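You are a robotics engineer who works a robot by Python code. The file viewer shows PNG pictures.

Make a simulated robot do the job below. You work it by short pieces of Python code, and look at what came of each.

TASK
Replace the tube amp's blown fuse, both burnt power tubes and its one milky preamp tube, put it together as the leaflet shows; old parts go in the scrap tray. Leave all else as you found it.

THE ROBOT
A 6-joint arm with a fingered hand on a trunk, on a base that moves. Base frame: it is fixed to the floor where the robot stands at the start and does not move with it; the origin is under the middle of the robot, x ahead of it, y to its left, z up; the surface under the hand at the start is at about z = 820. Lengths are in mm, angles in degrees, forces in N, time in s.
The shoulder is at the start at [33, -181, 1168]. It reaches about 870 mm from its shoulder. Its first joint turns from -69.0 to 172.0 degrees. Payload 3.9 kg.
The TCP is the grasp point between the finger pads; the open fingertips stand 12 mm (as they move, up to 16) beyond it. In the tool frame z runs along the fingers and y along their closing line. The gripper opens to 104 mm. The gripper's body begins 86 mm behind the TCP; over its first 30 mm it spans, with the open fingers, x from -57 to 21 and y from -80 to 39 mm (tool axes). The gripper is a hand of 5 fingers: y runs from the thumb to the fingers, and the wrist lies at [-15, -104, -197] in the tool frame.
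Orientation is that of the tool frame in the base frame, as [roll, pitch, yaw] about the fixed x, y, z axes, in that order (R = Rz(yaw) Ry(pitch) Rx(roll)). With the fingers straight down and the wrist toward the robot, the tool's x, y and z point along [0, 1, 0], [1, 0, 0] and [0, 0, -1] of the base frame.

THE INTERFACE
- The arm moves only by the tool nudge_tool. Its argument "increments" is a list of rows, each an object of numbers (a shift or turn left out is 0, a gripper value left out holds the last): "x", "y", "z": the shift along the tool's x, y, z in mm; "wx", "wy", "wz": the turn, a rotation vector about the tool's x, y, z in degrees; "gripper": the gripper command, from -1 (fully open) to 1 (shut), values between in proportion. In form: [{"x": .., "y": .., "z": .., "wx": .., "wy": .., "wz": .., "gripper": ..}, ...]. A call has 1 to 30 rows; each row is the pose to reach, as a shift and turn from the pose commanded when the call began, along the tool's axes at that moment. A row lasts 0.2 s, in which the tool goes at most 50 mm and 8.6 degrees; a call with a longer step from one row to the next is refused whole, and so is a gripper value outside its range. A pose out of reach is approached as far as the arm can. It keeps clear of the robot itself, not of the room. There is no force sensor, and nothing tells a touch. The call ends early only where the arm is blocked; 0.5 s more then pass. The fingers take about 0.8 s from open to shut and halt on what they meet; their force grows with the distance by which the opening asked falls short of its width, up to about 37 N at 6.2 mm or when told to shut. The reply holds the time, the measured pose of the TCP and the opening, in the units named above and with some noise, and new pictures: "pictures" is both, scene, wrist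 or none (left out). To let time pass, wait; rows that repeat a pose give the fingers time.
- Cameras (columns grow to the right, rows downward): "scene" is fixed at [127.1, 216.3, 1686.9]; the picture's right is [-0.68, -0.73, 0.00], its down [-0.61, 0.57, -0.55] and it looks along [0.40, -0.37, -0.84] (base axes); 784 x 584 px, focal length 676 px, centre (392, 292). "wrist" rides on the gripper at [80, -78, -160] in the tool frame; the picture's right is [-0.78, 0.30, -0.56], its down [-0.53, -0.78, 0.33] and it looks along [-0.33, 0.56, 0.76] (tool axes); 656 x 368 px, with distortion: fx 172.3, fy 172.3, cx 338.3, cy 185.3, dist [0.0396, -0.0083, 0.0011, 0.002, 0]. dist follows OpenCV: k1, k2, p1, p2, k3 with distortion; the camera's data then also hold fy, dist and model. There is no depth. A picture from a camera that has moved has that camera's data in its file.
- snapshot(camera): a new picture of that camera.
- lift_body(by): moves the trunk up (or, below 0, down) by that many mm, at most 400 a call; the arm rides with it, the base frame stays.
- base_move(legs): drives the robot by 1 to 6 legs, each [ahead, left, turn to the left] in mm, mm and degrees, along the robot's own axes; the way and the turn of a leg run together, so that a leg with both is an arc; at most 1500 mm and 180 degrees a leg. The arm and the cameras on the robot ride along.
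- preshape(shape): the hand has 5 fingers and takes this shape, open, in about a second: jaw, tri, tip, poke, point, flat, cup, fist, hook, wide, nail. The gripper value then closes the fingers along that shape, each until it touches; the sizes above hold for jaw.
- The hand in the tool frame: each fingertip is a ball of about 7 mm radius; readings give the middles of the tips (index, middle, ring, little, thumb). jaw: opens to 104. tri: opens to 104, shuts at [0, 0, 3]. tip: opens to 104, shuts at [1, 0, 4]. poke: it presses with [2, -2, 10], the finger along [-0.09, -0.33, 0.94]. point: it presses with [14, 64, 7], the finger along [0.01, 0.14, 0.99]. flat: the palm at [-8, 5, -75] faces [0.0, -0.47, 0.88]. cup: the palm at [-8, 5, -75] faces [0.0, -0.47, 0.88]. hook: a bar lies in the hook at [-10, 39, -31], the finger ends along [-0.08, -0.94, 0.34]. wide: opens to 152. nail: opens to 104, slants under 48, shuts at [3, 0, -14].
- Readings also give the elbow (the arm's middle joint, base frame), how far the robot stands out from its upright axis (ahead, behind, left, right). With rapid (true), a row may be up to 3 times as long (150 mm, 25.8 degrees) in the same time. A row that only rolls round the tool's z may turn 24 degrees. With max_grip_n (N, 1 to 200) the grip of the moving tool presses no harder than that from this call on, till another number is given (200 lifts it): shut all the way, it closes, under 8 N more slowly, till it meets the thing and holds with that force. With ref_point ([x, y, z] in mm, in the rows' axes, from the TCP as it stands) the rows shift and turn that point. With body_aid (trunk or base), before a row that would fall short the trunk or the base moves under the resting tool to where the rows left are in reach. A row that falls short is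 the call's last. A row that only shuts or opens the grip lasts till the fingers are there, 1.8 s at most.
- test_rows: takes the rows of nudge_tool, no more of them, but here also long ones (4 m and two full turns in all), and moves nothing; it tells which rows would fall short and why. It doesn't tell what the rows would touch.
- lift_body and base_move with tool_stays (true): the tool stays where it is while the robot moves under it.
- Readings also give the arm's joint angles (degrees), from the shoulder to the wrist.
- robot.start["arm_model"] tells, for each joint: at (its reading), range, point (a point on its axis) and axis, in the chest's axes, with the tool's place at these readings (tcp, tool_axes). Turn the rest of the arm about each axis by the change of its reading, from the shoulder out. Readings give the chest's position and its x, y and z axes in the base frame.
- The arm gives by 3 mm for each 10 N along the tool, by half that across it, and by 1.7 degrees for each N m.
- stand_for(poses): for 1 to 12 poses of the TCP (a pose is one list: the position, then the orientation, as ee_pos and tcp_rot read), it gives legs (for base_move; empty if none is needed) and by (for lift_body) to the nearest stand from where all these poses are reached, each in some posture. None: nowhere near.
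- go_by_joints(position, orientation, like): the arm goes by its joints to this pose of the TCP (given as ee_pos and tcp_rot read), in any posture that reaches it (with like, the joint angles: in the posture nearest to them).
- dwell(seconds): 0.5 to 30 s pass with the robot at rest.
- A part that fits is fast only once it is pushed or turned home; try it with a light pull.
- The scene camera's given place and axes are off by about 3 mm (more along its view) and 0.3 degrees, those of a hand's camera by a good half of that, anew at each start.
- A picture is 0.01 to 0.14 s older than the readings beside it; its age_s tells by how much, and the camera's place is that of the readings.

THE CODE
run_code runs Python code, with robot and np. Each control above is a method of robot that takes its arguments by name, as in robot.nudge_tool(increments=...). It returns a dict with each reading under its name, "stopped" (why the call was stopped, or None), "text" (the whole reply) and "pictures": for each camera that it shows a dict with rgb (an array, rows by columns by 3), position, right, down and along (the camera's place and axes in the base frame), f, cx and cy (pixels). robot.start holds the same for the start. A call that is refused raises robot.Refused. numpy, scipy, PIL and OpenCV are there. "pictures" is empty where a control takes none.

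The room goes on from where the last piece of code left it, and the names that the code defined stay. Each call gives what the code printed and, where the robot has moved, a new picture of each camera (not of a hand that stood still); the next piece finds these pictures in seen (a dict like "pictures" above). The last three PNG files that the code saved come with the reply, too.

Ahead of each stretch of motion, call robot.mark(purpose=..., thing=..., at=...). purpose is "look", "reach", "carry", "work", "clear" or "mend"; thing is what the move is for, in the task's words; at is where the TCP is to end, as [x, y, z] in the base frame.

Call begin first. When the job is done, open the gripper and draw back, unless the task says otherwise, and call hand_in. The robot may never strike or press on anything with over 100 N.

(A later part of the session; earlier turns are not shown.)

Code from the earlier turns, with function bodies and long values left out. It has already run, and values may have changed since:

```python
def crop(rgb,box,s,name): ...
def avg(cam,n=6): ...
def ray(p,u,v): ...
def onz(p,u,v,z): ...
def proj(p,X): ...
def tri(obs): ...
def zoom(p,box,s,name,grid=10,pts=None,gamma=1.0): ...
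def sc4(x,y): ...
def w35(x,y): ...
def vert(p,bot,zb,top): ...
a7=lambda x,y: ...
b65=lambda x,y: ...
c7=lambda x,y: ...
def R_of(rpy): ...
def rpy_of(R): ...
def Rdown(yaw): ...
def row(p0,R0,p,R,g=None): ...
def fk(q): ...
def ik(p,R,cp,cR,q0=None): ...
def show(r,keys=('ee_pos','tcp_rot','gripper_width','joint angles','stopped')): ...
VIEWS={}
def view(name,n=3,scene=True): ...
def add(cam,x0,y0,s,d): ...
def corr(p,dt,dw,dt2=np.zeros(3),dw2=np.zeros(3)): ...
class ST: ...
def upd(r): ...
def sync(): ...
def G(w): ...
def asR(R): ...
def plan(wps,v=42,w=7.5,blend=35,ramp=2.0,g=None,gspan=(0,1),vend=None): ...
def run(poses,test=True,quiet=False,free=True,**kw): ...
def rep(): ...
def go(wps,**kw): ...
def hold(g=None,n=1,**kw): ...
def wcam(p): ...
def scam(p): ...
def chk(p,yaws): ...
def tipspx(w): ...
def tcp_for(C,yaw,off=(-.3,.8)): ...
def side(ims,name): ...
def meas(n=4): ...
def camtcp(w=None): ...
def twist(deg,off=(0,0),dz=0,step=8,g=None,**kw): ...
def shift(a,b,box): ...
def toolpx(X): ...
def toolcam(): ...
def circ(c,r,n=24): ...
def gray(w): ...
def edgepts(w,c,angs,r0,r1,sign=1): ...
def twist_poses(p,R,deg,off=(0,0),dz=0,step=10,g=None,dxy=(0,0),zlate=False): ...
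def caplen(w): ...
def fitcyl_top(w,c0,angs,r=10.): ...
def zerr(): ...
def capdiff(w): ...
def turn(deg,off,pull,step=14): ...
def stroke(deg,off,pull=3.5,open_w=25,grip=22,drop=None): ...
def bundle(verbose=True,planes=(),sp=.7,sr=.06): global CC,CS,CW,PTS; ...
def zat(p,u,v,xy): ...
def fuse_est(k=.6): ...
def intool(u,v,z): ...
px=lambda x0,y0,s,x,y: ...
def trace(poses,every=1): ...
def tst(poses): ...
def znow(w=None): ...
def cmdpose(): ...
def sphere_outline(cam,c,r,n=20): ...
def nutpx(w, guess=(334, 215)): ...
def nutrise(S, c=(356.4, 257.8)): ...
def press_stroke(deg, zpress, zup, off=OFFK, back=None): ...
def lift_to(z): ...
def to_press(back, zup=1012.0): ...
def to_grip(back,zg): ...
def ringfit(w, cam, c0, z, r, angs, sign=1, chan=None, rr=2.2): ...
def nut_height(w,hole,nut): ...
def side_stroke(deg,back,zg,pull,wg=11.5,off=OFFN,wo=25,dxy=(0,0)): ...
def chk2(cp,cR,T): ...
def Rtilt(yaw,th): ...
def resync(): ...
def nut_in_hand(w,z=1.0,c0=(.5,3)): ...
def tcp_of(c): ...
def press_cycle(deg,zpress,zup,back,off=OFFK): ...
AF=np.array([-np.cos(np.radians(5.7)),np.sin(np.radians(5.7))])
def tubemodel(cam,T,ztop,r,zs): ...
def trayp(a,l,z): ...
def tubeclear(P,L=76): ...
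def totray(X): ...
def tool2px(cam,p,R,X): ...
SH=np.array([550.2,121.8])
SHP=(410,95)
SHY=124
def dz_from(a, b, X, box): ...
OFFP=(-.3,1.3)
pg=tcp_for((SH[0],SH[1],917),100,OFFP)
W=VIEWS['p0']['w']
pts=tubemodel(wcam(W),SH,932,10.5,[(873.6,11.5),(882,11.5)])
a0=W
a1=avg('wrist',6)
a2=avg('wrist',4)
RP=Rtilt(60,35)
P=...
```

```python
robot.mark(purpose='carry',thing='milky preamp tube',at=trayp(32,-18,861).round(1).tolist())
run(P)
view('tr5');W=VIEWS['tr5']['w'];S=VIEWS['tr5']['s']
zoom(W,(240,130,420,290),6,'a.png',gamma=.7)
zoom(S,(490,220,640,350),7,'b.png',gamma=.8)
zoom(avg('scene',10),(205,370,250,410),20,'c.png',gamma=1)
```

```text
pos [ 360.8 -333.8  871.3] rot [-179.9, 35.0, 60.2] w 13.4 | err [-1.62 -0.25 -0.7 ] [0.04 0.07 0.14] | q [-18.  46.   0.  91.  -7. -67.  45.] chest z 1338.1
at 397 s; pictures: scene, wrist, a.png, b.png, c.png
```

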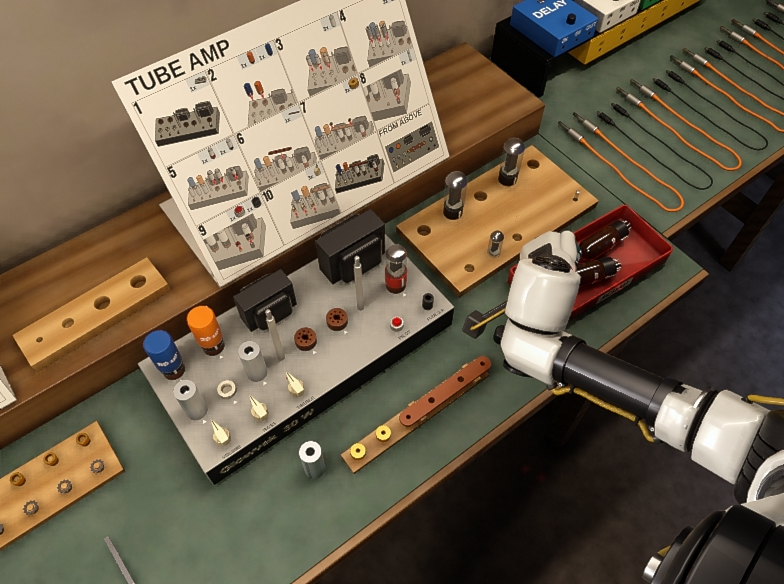

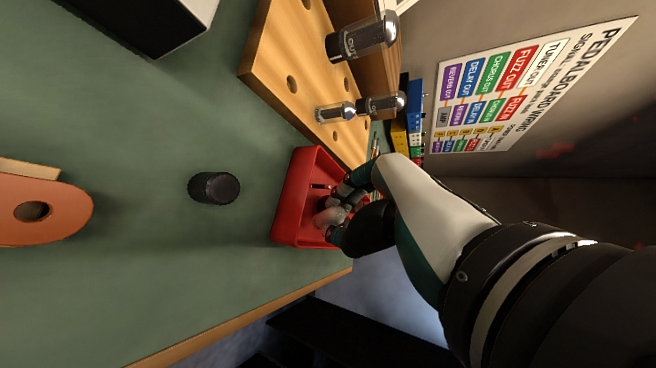

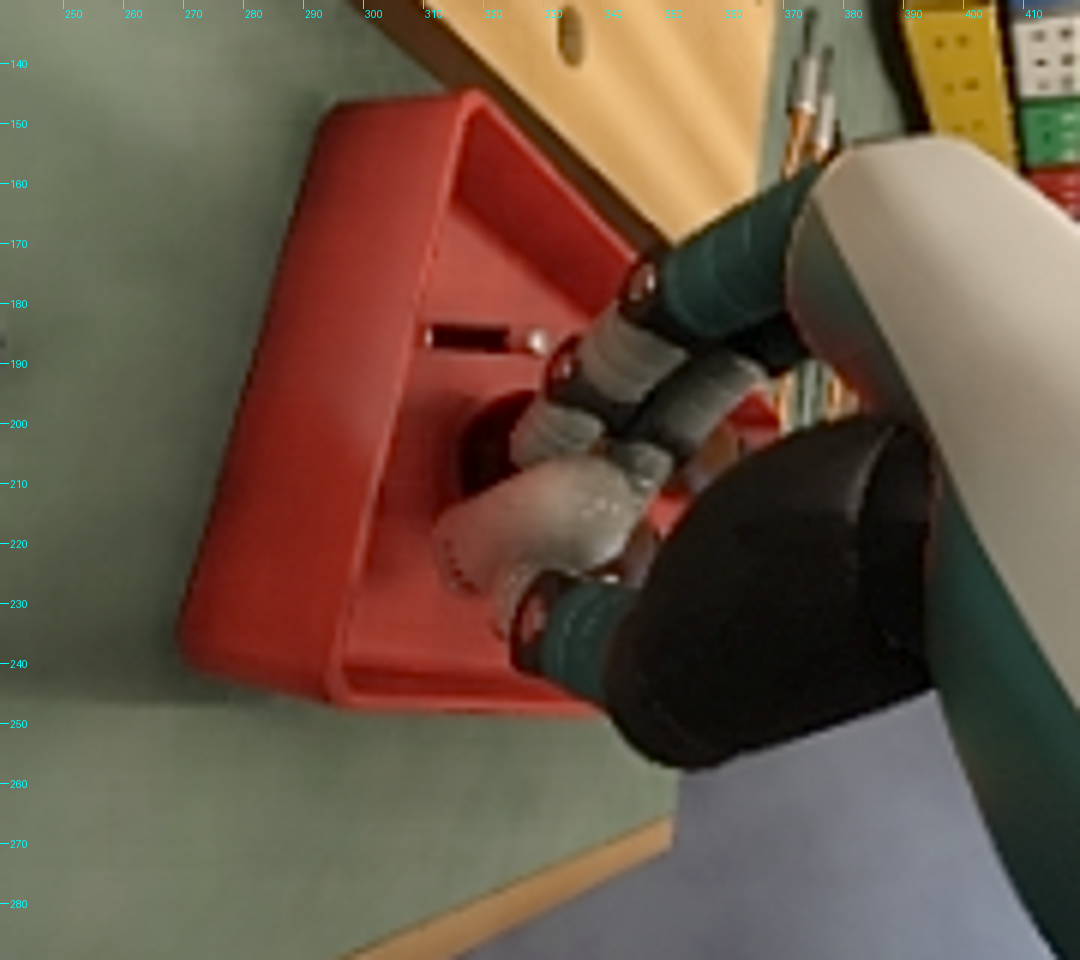

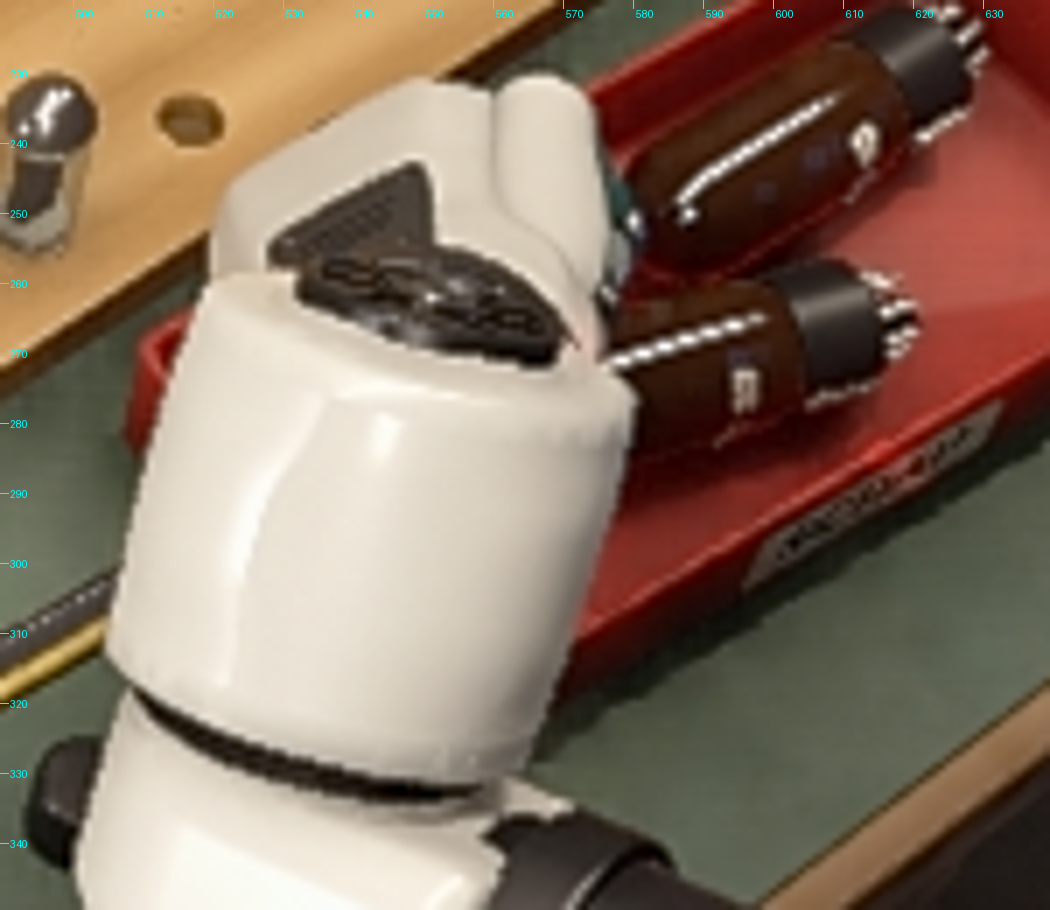

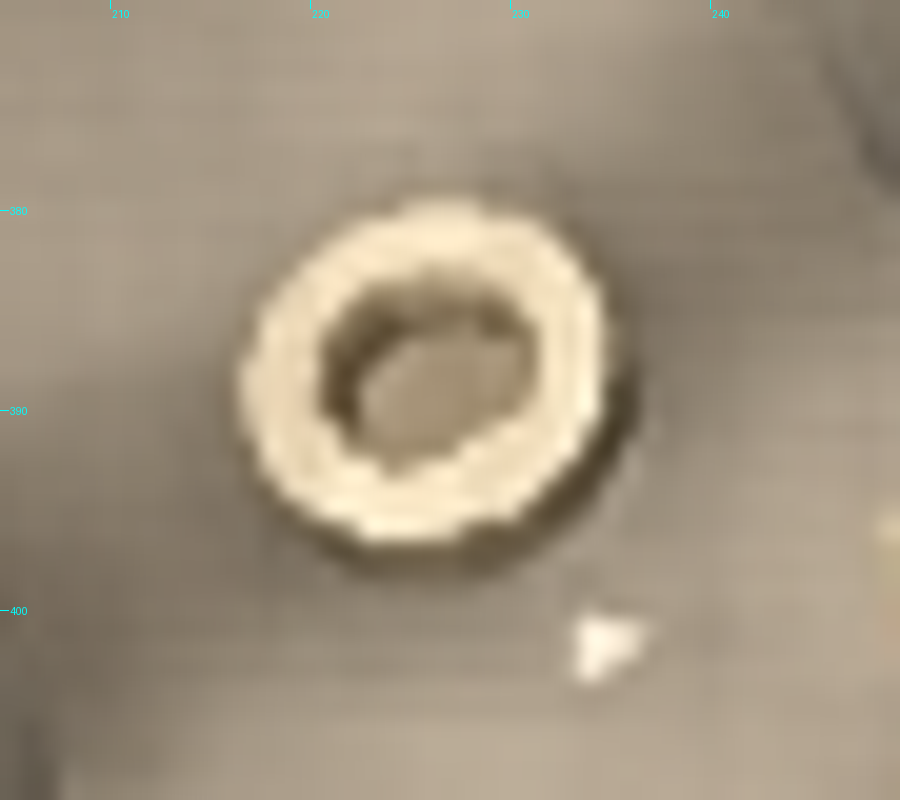

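```python
go([(trayp(33,-17.5,861.5),RP)],v=6)
t0=avg('wrist',2)
robot.mark(purpose='clear',thing='milky preamp tube',at=trayp(33,-17.5,861.5).round(1).tolist())
run([(ST.cp_,ST.cR_,G(w)) for w in (20,28)],test=False)
view('tr6');W=VIEWS['tr6']['w'];S=VIEWS['tr6']['s']
side([zoom(t0,(270,160,390,260),5,None,gamma=.6),zoom(W,(270,160,390,260),5,None,gamma=.6)],'a.png')
zoom(W,(300,0,420,135),8,'b.png',gamma=.7)
```

```text
pos [ 361.6 -333.8  861.2] rot [-179.9, 35.0, 60.2] w 13.4 | err [-1.14  0.82 -0.3 ] [0.04 0.07 0.14] | q [-16.  44.   0.  88.  -9. -66.  44.] chest z 1338.1
pos [ 361.4 -333.9  860.8] rot [-179.9, 35.0, 60.2] w 28.1 | err [-1.34  0.72 -0.7 ] [0.04 0.07 0.14] | q [-16.  44.   0.  88.  -9. -66.  44.] chest z 1338.1
at 400 s; pictures: scene, wrist, a.png, b.png
```

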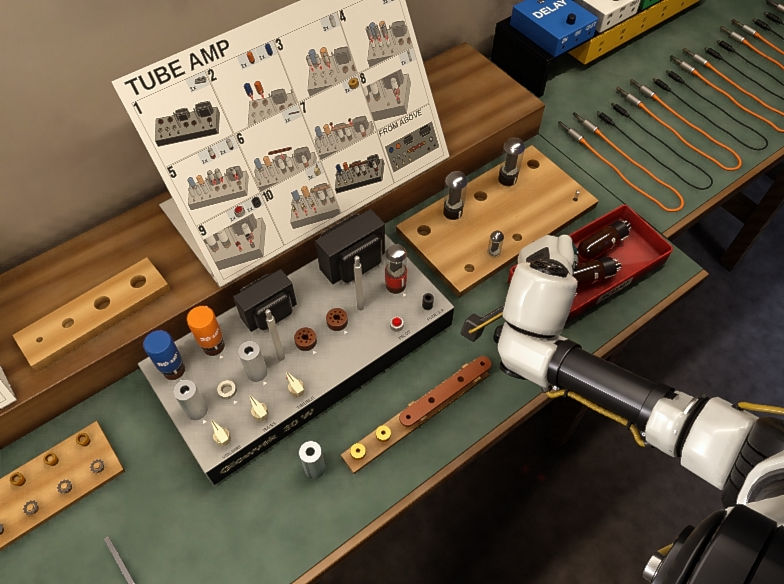

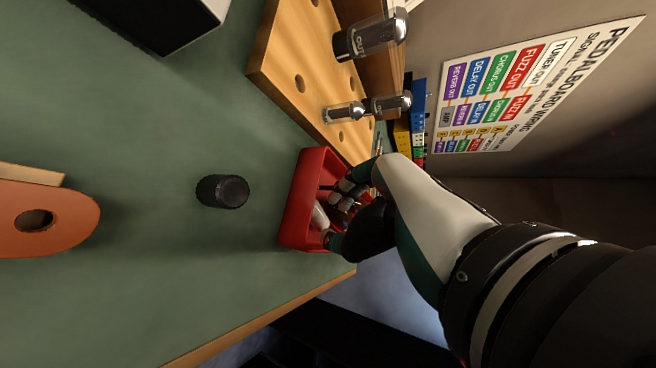

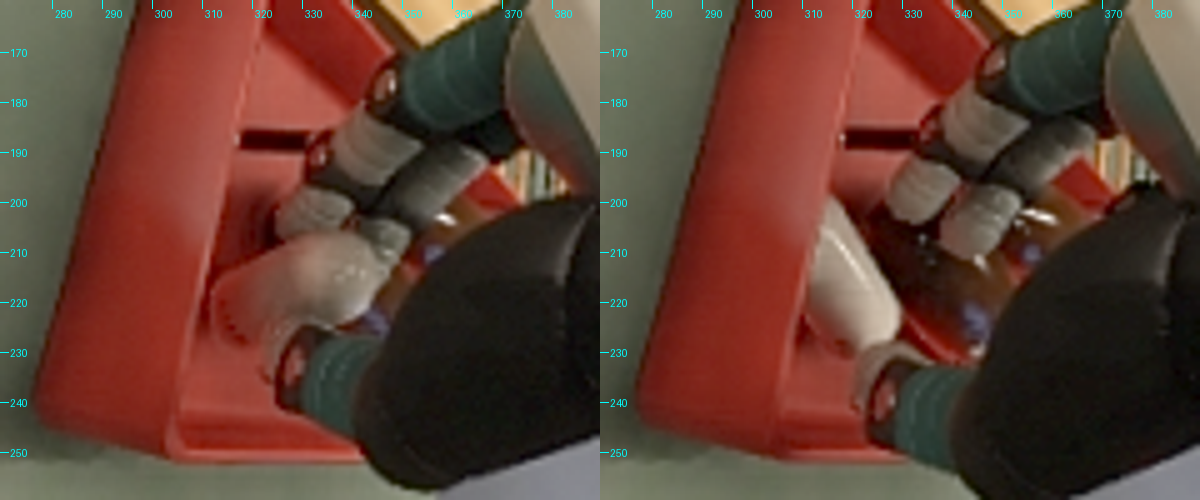

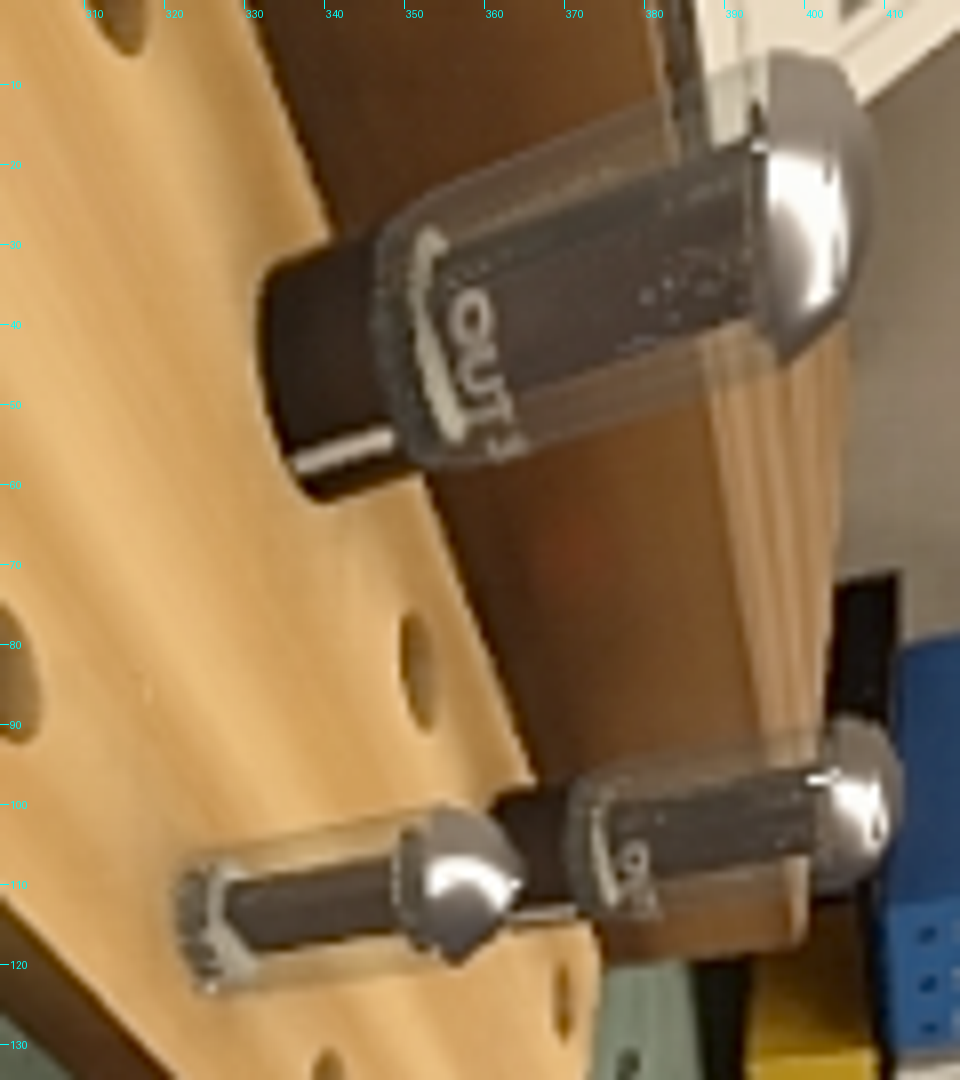

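```python
def az_on_cyl(cam,u,v,c,r):
    o,d=ray(cam,u,v);oc=o[:2]-np.array(c[:2]);a=d[:2]@d[:2];b=oc@d[:2];cc=oc@oc-r*r;D=b*b-a*cc
    if D<0: return None
    t=(-b-np.sqrt(D))/a;X=o+t*d
    return round(float(np.degrees(np.arctan2(X[1]-c[1],X[0]-c[0]))%360),1),round(float(X[2]),1)
SP=np.array([482.8,-325.2]);SP1=(PTS['h1'][:2]+PTS['h3'][:2])/2;SP2=(PTS['h5'][:2]+PTS['h3'][:2])/2
print(SP1,SP2)
ims=[]
for nm,box in [('tr3',(270,0,360,65)),('tr4',(295,0,385,65))]:
    w=VIEWS[nm]['w'];pts=tubemodel(wcam(w),SP,888,10.5,[(838,10.5)])
    pts=np.r_[pts,proj(wcam(w),[np.r_[SP+10.5*AF,z] for z in (838,840,842,844)])]
    ims.append(zoom(w,box,7,None,gamma=.6,pts=pts))
side(ims,'a.png')
ims=[]
for nm,box in [('tr1',(310,20,420,140)),('tr2',(325,20,435,140)),('tr6',(310,0,420,120))]:
    w=VIEWS[nm]['w']
    pts=np.concatenate([np.r_[tubemodel(wcam(w),c,927,16,[(838,15),(859,15)]),proj(wcam(w),[np.r_[c+15*AF,z] for z in range(838,860,2)])] for c in (SP1,SP2)])
    ims.append(zoom(w,box,5,None,gamma=.6,pts=pts))
side(ims,'b.png')
S=avg('scene',10)
pts=np.concatenate([np.r_[tubemodel(CC['S'],c,927,16,[(838,15),(859,15)]),proj(CC['S'],[np.r_[c+15*AF,z] for z in range(838,860,4)])] for c in (SP1,SP2)]+[tubemodel(CC['S'],SP,888,10.5,[(838,10.5)]),proj(CC['S'],[np.r_[SP+10.5*AF,z] for z in (838,842)])])
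zoom(S,(430,130,540,265),8,'c.png',pts=pts,gamma=.8)
print(onz(CC['S'],492.5,251.3,846)-onz(CC['S'],497.2,248.4,846))
```

```text
[ 582.  -335.1] [ 570.4 -454.1]
[1.1 9.5 0. ]
at 400 s; pictures: a.png, b.png, c.png
```

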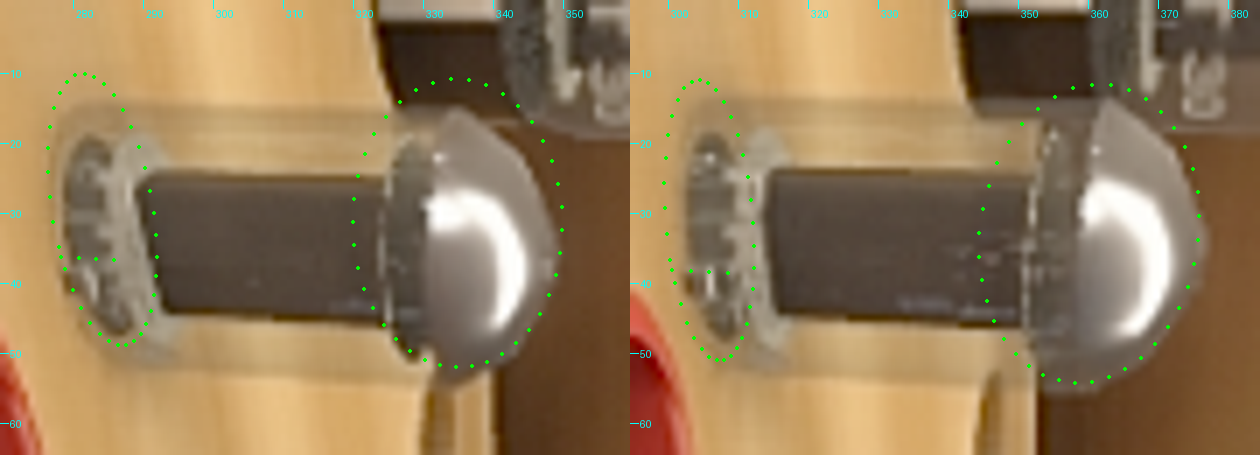

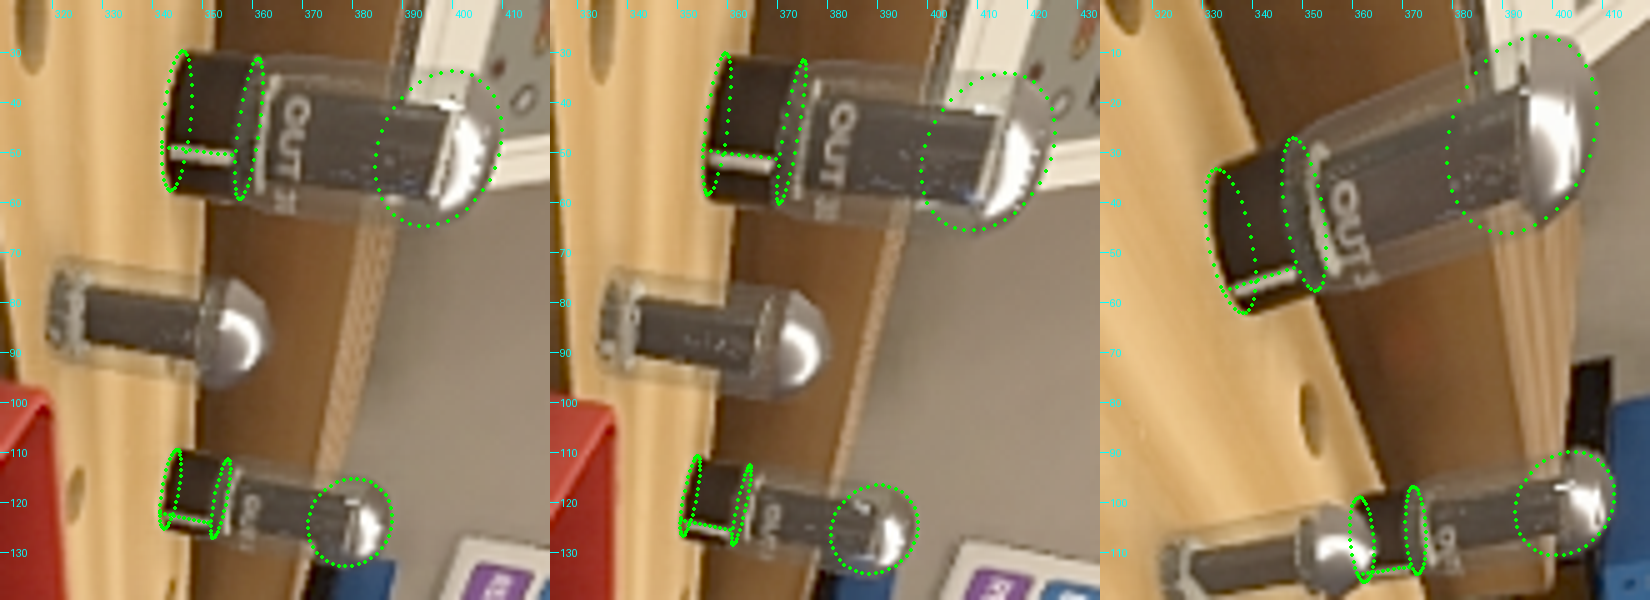

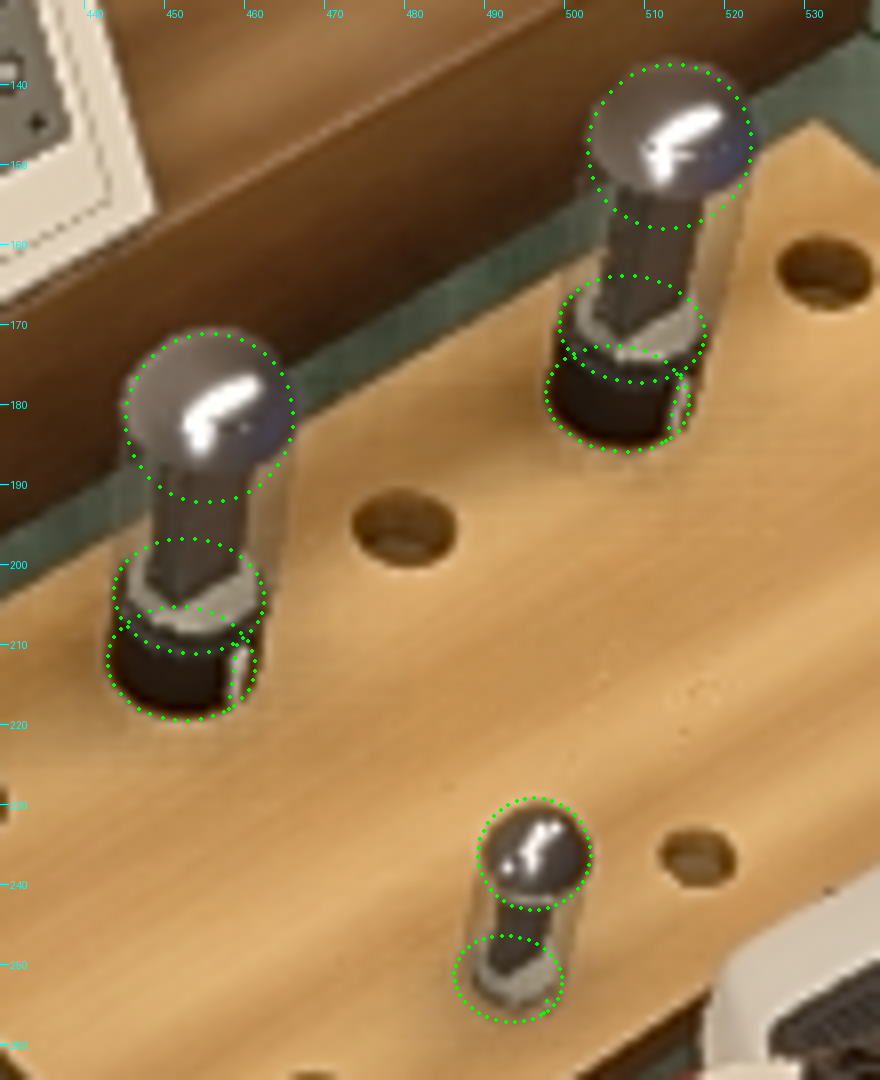

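```python
for yw in (90,95,100):
    pg=tcp_for((SP[0],SP[1],873.5),yw,(-.3,0))
    P=plan([(trayp(28,-16,895),Rtilt(62,33),20),((440,-326,918),Rtilt(82,12),30),((pg[0],pg[1],915),yw,12),(pg,yw)],v=36,w=7,g=G(37),gspan=(.3,.7))
    print(yw,tst(P));trace(P)
    chk((483,-325,930),[yw]);chk((465,-230,940),[yw]);chk((465,-120,945),[yw])
```

```text
90 ['every row is in reach']
[ 363. -333.  871.] [-17.  45.  89.  -7. -66.  44.] e0 elbow[  19. -171. 1107.]
[ 371. -330.  893.] [-21.  52.  94.   0. -65.  47.] e0 elbow[  16. -197. 1139.]
[ 388. -329.  902.] [-24.  58.  95.   9. -58.  48.] e0 elbow[  21. -218. 1169.]
[ 405. -328.  907.] [-26.  63.  94.  16. -50.  46.] e0 elbow[  28. -231. 1193.]
[ 423. -327.  912.] [-26.  67.  92.  25. -42.  42.] e0 elbow[  37. -238. 1208.]
[ 442. -326.  916.] [-21.  67.  89.  38. -38.  29.] e0 elbow[  48. -237. 1208.]
[ 461. -325.  917.] [-13.  65.  83.  54. -39.  10.] e0 elbow[  64. -229. 1194.]
[ 481. -325.  910.] [  0.  60.  73.  67. -45. -10.] e0 elbow[  94. -212. 1172.]
[ 483. -325.  883.] [  4.  55.  67.  66. -45. -16.] e0 elbow[ 106. -197. 1153.]
[ 483. -325.  874.] [  5.  54.  65.  65. -45. -18.] e0 elbow[ 110. -192. 1148.]
(483, -325, 930)  90:[ -1.  63.  75.  69. -45.  -8.]
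(465, -230, 940)  90:[-20.  69.  99.  51. -39.  25.]
(465, -120, 945)  90:[-10.  49. 112.  32. -61.  28.]
95 ['every row is in reach']
[ 363. -333.  870.] [-17.  45.  89.  -7. -66.  44.] e0 elbow[  19. -170. 1106.]
[ 370. -330.  892.] [-21.  52.  94.  -0. -65.  46.] e0 elbow[  16. -196. 1136.]
[ 386. -329.  901.] [-24.  58.  95.   8. -59.  48.] e0 elbow[  20. -216. 1165.]
[ 402. -328.  906.] [-26.  63.  95.  15. -51.  47.] e0 elbow[  27. -229. 1189.]
[ 419. -327.  911.] [-26.  66.  93.  23. -44.  43.] e0 elbow[  35. -237. 1206.]
[ 435. -326.  915.] [-24.  67.  90.  33. -38.  34.] e0 elbow[  44. -239. 1211.]
[ 451. -326.  917.] [-18.  66.  86.  47. -37.  18.] e0 elbow[  55. -235. 1204.]
[ 467. -325.  916.] [ -9.  64.  80.  62. -40.  -2.] e0 elbow[  73. -227. 1191.]
[ 482. -325.  908.] [  3.  59.  70.  72. -47. -21.] e0 elbow[ 103. -210. 1172.]
[ 483. -325.  882.] [  7.  55.  64.  71. -47. -26.] e0 elbow[ 114. -196. 1155.]
[ 483. -325.  874.] [  8.  54.  62.  71. -47. -28.] e0 elbow[ 118. -192. 1151.]
(483, -325, 930)  95:[  1.  63.  73.  74. -47. -18.]
(465, -230, 940)  95:[-19.  70.  98.  58. -37.  16.]
(465, -120, 945)  95:[-11.  52. 112.  37. -58.  23.]
100 ['every row is in reach']
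[ 363. -333.  871.] [-17.  45.  89.  -7. -66.  44.] e0 elbow[  19. -171. 1107.]
[ 371. -330.  893.] [-21.  52.  94.   0. -65.  47.] e0 elbow[  16. -197. 1139.]
[ 388. -329.  902.] [-24.  58.  95.   9. -58.  48.] e0 elbow[  21. -218. 1169.]
[ 405. -328.  907.] [-26.  63.  94.  16. -50.  46.] e0 elbow[  28. -231. 1193.]
[ 423. -327.  912.] [-26.  67.  92.  25. -42.  42.] e0 elbow[  37. -238. 1209.]
[ 439. -326.  916.] [-23.  68.  89.  37. -37.  29.] e0 elbow[  46. -239. 1211.]
[ 454. -326.  917.] [-16.  67.  85.  53. -37.  11.] e0 elbow[  59. -235. 1204.]
[ 468. -325.  916.] [ -7.  64.  78.  67. -41.  -9.] e0 elbow[  78. -226. 1191.]
[ 481. -325.  910.] [  5.  60.  68.  76. -50. -29.] e0 elbow[ 108. -210. 1174.]
[ 483. -325.  883.] [  9.  55.  61.  75. -50. -35.] e0 elbow[ 123. -195. 1158.]
[ 483. -325.  874.] [ 11.  54.  59.  75. -50. -37.] e0 elbow[ 127. -190. 1153.]
(483, -325, 930)  100:[  4.  62.  70.  79. -50. -27.]
(465, -230, 940)  100:[-18.  71.  97.  66. -37.   6.]
(465, -120, 945)  100:[-11.  54. 111.  42. -56.  17.]
at 400 s; pictures: scene, wrist
```

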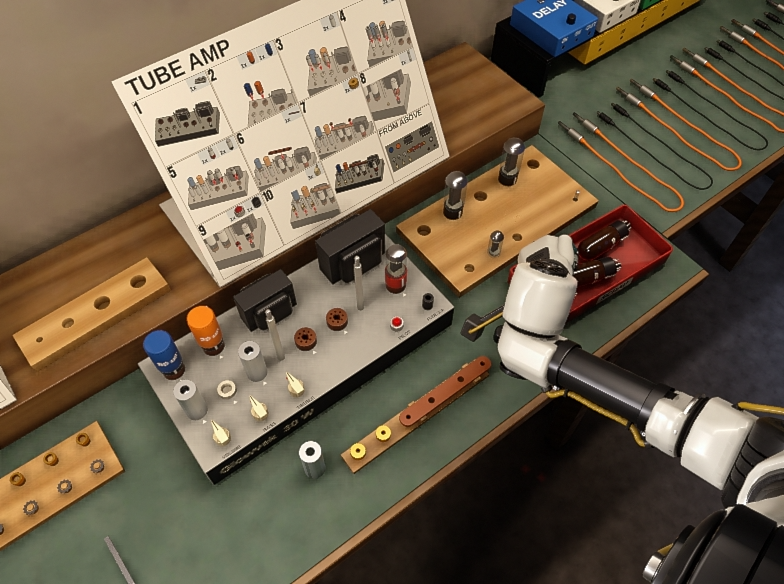

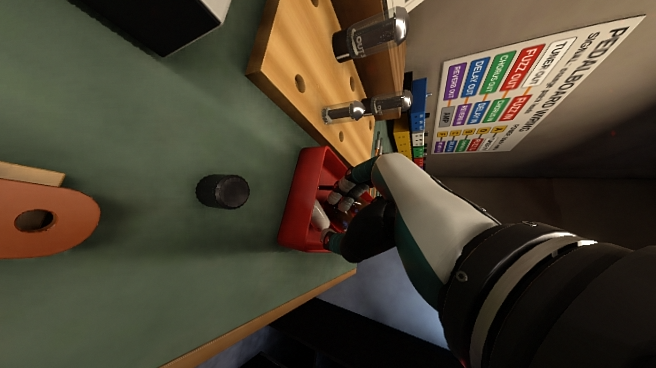

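```python
PY=97
pg=tcp_for((SP[0],SP[1],873.5),PY,(-.3,0))
robot.mark(purpose='reach',thing='new preamp tube',at=pg.round(1).tolist())
P=plan([(trayp(28,-16,893),Rtilt(60,34),20),((440,-326,914),Rtilt(70,17),30),((pg[0],pg[1],914),Rtilt(88,2),12),((pg[0],pg[1],895),PY,6),(pg,PY)],v=30,w=6,g=G(38),gspan=(.3,.6))
print(tst(P));trace(P)
run(P)
view('np0',n=6);W=VIEWS['np0']['w'];S=VIEWS['np0']['s']
pts=tubemodel(wcam(W),SP,888,10.5,[(838,10.5)])
side([zoom(W,(285,185,365,255),8,None,pts=pts,gamma=.8),zoom(W,(285,185,365,255),8,None,gamma=.8)],'a.png')
print(camtcp(W)[0],ST.tips)
```

```text
['every row is in reach']
[ 363. -334.  869.] [-16.  44.  88.  -7. -66.  44.] e0 elbow[  21. -167. 1103.]
[ 368. -331.  889.] [-18.  48.  93.  -3. -68.  45.] e0 elbow[  20. -183. 1120.]
[ 388. -329.  900.] [-18.  52.  93.   4. -64.  45.] e0 elbow[  27. -197. 1138.]
[ 409. -328.  905.] [-17.  55.  92.  10. -60.  43.] e0 elbow[  36. -205. 1149.]
[ 428. -327.  910.] [-16.  57.  91.  17. -55.  40.] e0 elbow[  44. -211. 1158.]
[ 443. -326.  913.] [-14.  59.  89.  25. -50.  35.] e0 elbow[  52. -215. 1166.]
[ 455. -326.  914.] [-12.  60.  86.  33. -46.  27.] e0 elbow[  59. -218. 1171.]
[ 466. -325.  914.] [ -9.  60.  83.  43. -44.  17.] e0 elbow[  68. -218. 1173.]
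[ 475. -325.  914.] [ -5.  60.  79.  54. -43.   5.] e0 elbow[  79. -216. 1173.]
[ 482. -325.  909.] [ -0.  59.  74.  64. -45.  -9.] e0 elbow[  93. -212. 1170.]
[ 483. -325.  899.] [  4.  58.  68.  71. -47. -22.] e0 elbow[ 106. -205. 1165.]
[ 483. -325.  881.] [  8.  55.  63.  73. -48. -30.] e0 elbow[ 118. -195. 1155.]
[ 483. -325.  874.] [  9.  54.  61.  72. -48. -31.] e0 elbow[ 121. -191. 1152.]
pos [ 480.8 -325.   873.5] rot [179.9, -0.2, 96.7] w 37.5 | err [-1.96 -0.1   0.  ] [ 0.21 -0.08 -0.3 ] | q [  6.  56.   0.  64.  73. -47. -28.] chest z 1336.8
[ 482.6 -325.   872.8] [[  8.5  25.2   3.4]
 [ -9.4  26.2   3.3]
 [-25.1  -7.1 -54.8]
 [-36.2  -8.4 -61.9]
 [  0.5 -27.3   3.2]]
at 404 s; pictures: scene, wrist, a.png
```

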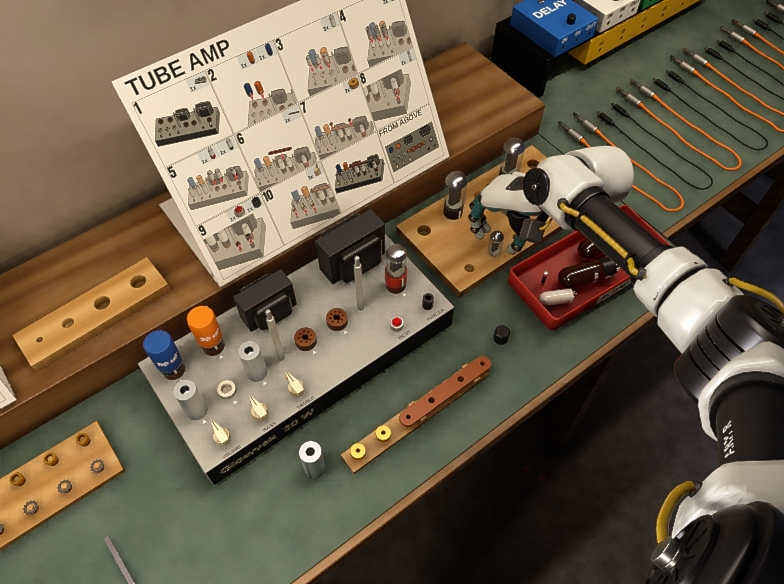

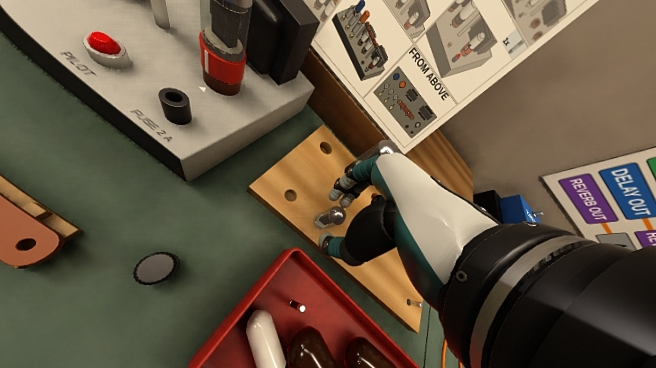

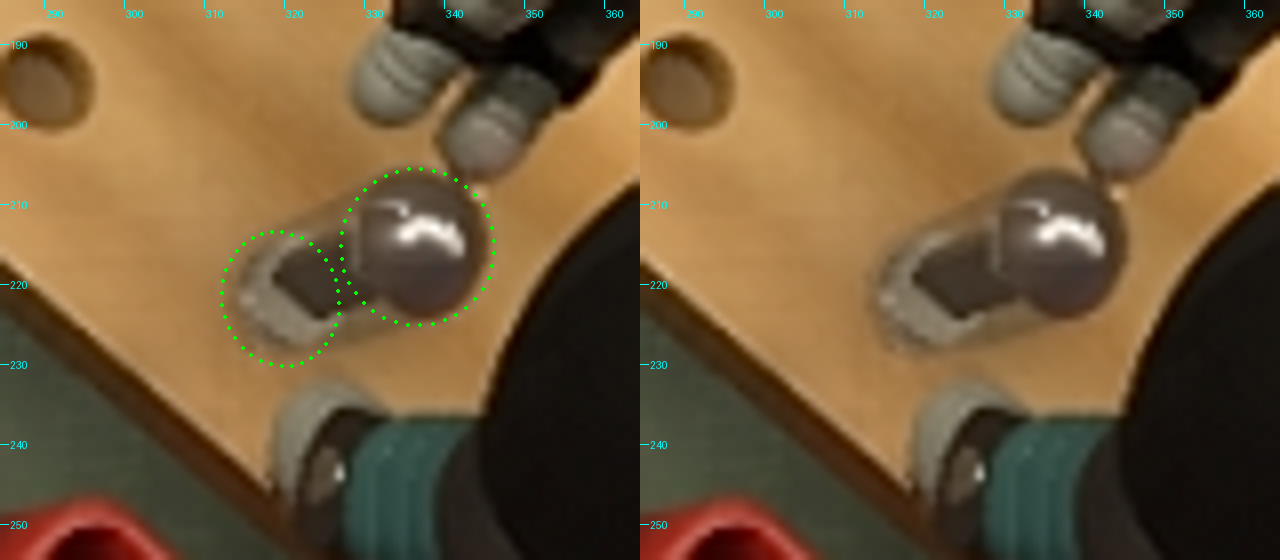

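```python
a0=W
hold(1.0,max_grip_n=18)
a1=avg('wrist',8);print(ST.tips,shift(a0,a1,(240,130,320,210)))
robot.mark(purpose='carry',thing='new preamp tube',at=[549,122,917])
go([(pg+[0,0,18],PY)],v=7)
a2=avg('wrist',8);print(ST.tips,camtcp(a2)[0])
side([zoom(a,(300,195,355,245),10,None,gamma=.8) for a in (a0,a1,a2)],'a.png')
S=avg('scene',8)
zoom(S,(465,200,535,270),12,'b.png',gamma=.8)
```

```text
pos [ 480.7 -325.   873.3] rot [179.9, -0.2, 96.7] w 9.7 | err [-2.06 -0.1  -0.2 ] [ 0.21 -0.08 -0.3 ] | q [  6.  56.   0.  64.  73. -47. -28.] chest z 1336.7
[[  9.4  12.    5.4]
 [ -8.4  13.2   4.4]
 [-24.   -6.9 -57. ]
 [-35.9  -8.3 -62.8]
 [ -0.6 -16.3   3.7]] [0.07000000029802322, -0.18000000715255737]
pos [ 482.7 -324.5  889.9] rot [179.9, -0.2, 96.7] w 8.6 | err [-0.06  0.4  -1.6 ] [ 0.21 -0.08 -0.3 ] | q [  4.  58.   0.  68.  74. -47. -25.] chest z 1336.7
[[  8.2  10.6   4.7]
 [ -8.3  13.    4.4]
 [-25.3  -4.1 -65.7]
 [-37.   -4.4 -70.9]
 [ -1.2 -15.1   2.5]] [ 483.5 -324.4  891. ]
at 407 s; pictures: scene, wrist, a.png, b.png
```

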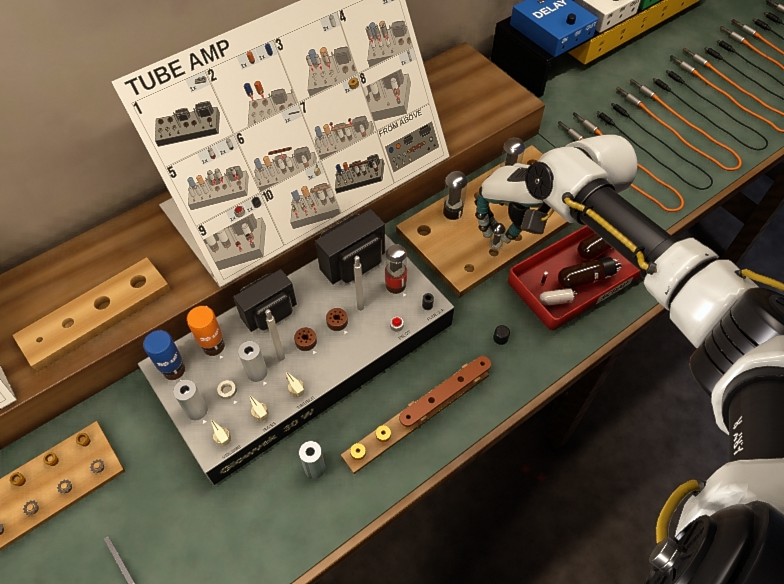

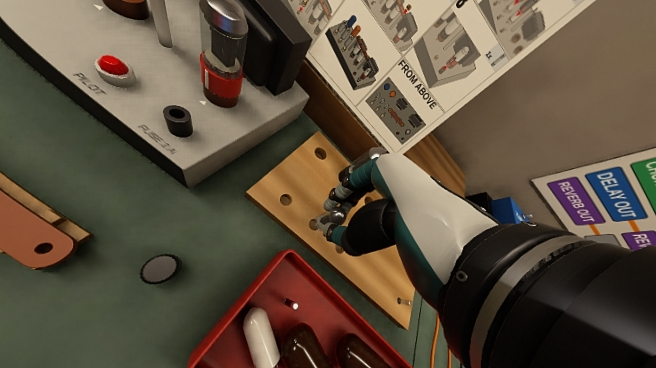

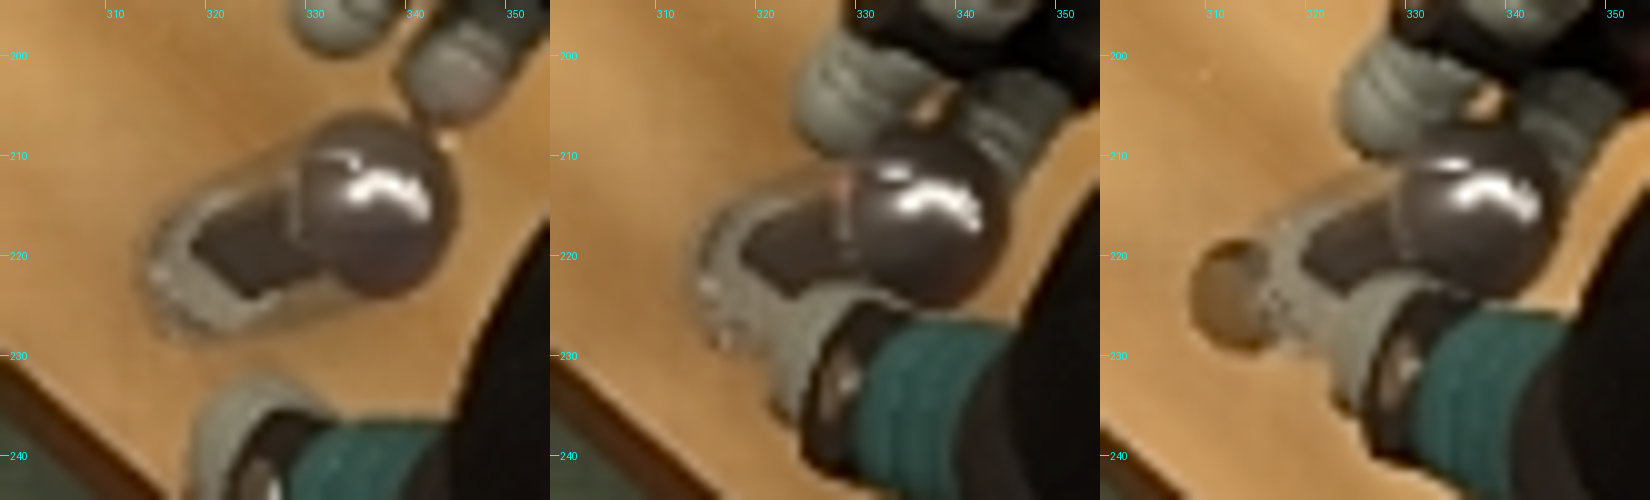

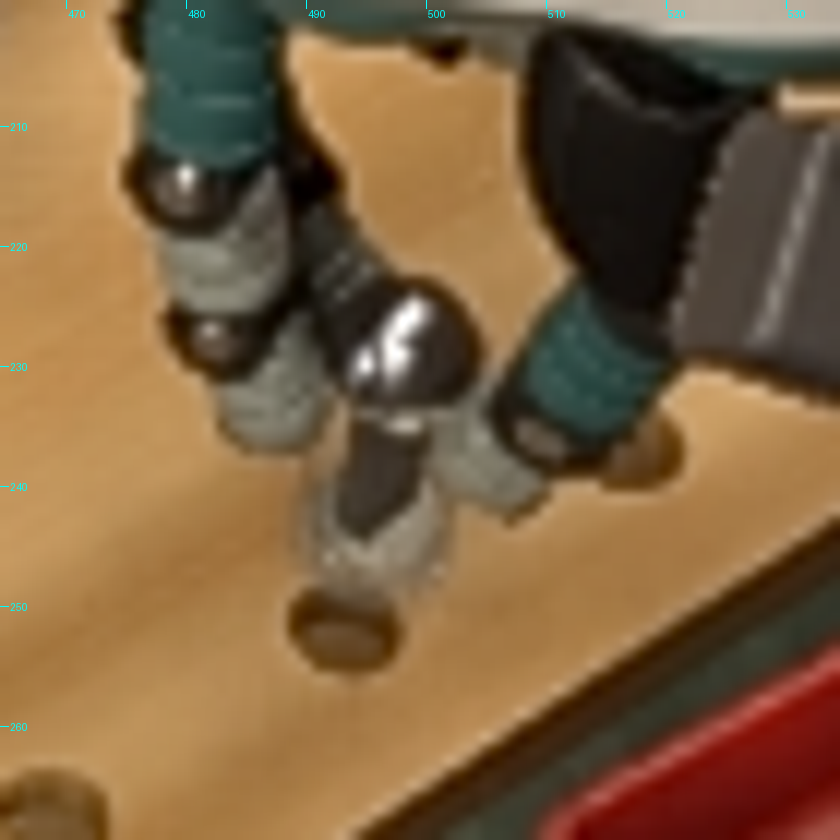

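```python
NP=dict(a0=a0,a1=a1,a2=a2,s=S)
ph=tcp_for((SH[0],SH[1],932),PY,(-1,0))
P=plan([((480,-322,922),Rtilt(92,2),16),((452,-215,948),Rtilt(78,10),50),((455,-80,958),Rtilt(84,4),50),((474,80,966),PY,40),((ph[0],ph[1],962),PY,14),(ph,PY)],v=42,w=6)
print(tst(P));trace(P);tubeclear(P,43)
```

```text
['every row is in reach']
[ 482. -324.  900.] [  2.  59.  70.  72. -47. -22.] e0 elbow[ 103. -210. 1168.]
[ 479. -316.  921.] [ -6.  63.  79.  66. -43.  -5.] e0 elbow[  83. -225. 1187.]
[ 469. -282.  932.] [-16.  66.  92.  48. -41.  21.] e0 elbow[  62. -236. 1202.]
[ 460. -245.  941.] [-20.  66. 102.  34. -47.  38.] e0 elbow[  51. -235. 1199.]
[ 455. -206.  947.] [-17.  60. 108.  26. -57.  41.] e0 elbow[  46. -220. 1170.]
[ 453. -167.  952.] [-14.  53. 113.  22. -65.  39.] e0 elbow[  46. -196. 1135.]
[ 454. -128.  954.] [-10.  45. 116.  19. -71.  34.] e0 elbow[  49. -167. 1101.]
[456. -89. 957.] [ -6.  36. 118.  16. -76.  28.] e0 elbow[  56. -128. 1069.]
[459. -50. 959.] [ -3.  27. 120.  12. -81.  22.] e0 elbow[  67.  -81. 1042.]
[463. -11. 961.] [  1.  18. 120.   8. -84.  14.] e0 elbow[  79.  -31. 1023.]
[468.  28. 963.] [  4.   9. 119.   4. -87.   8.] e0 elbow[  90.   20. 1014.]
[477.  66. 965.] [  7.   1. 117.  -0. -88.   2.] e0 elbow[ 103.   68. 1013.]
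[502.  95. 964.] [ 12.  -4. 111.  -4. -86.  -1.] e0 elbow[ 126.  101. 1021.]
[536. 115. 963.] [ 18.  -6. 103.  -6. -83.  -1.] e0 elbow[ 153.  118. 1033.]
[550. 123. 943.] [ 18.  -7.  97.  -7. -79.  -1.] e0 elbow[ 158.  122. 1035.]
[550. 123. 932.] [ 18.  -7.  96.  -7. -77.  -1.] e0 elbow[ 154.  121. 1034.]
[ 482. -325.  857.] [ 479. -318.  878.] [ 469. -286.  889.] [ 459. -250.  898.] [ 453. -213.  905.] [ 452. -173.  909.] [ 453. -133.  912.] [455. -92. 914.] [459. -52. 917.] [463. -12. 918.] [468.  27. 920.] [477.  66. 922.] [502.  95. 921.] [536. 115. 920.] [550. 123. 900.] [550. 123. 889.]
at 407 s; pictures: scene, wrist
```

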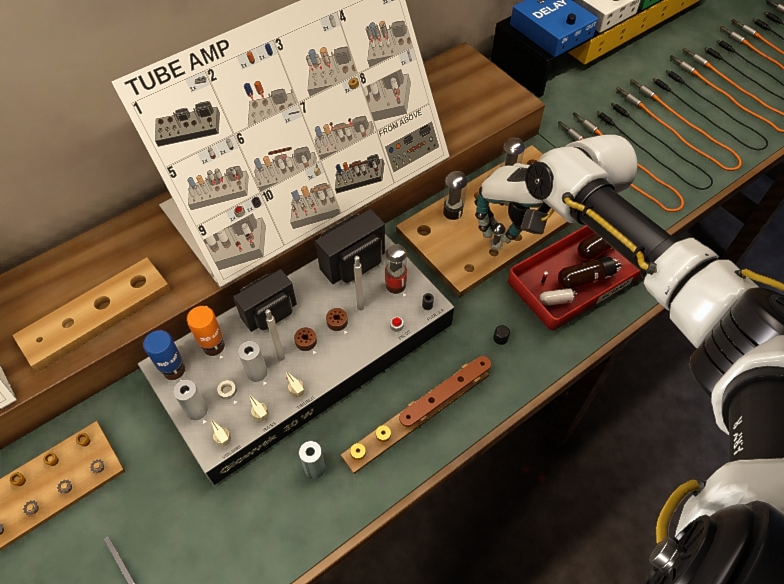

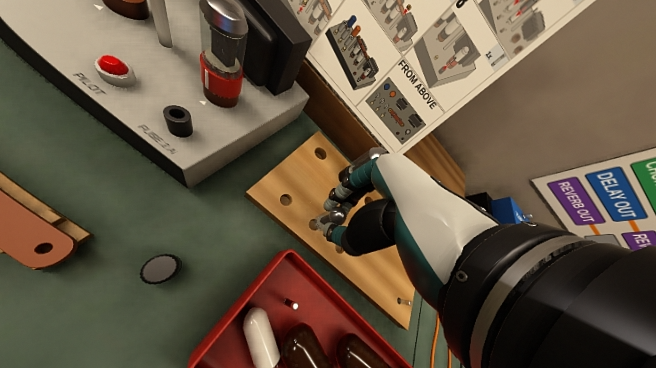

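```python
P=plan([((480,-322,924),Rtilt(92,2),16),((450,-215,951),Rtilt(78,10),50),((455,-80,960),Rtilt(84,4),50),((478,118,964),PY,40),((ph[0],ph[1],960),PY,14),(ph,PY)],v=42,w=6)
print(tst(P))
run(P)
view('np1',n=10);W=VIEWS['np1']['w'];S=VIEWS['np1']['s']
pts=np.concatenate([proj(wcam(W),circ((SH[0],SH[1],882),r)) for r in (11.5,7.5)])
side([zoom(W,(295,195,355,245),12,None,pts=pts,gamma=.8),zoom(W,(295,195,355,245),12,None,gamma=.8)],'a.png')
print(camtcp(W)[0],ST.tips)
```

```text
['every row is in reach']
pos [550.  122.3 931.2] rot [180.0, -0.1, 97.1] w 8.9 | err [-0.08 -0.49 -0.8 ] [0.1  0.01 0.1 ] | q [ 18.  -7.   0.  97.  -7. -77.  -1.] chest z 1338.1
[549.7 123.1 931.7] [[  8.2  10.6   4.7]
 [ -8.4  13.2   3.9]
 [-25.3  -4.1 -65.7]
 [-37.   -4.4 -70.9]
 [  0.2 -14.9   3.2]]
at 411 s; pictures: scene, wrist, a.png
```

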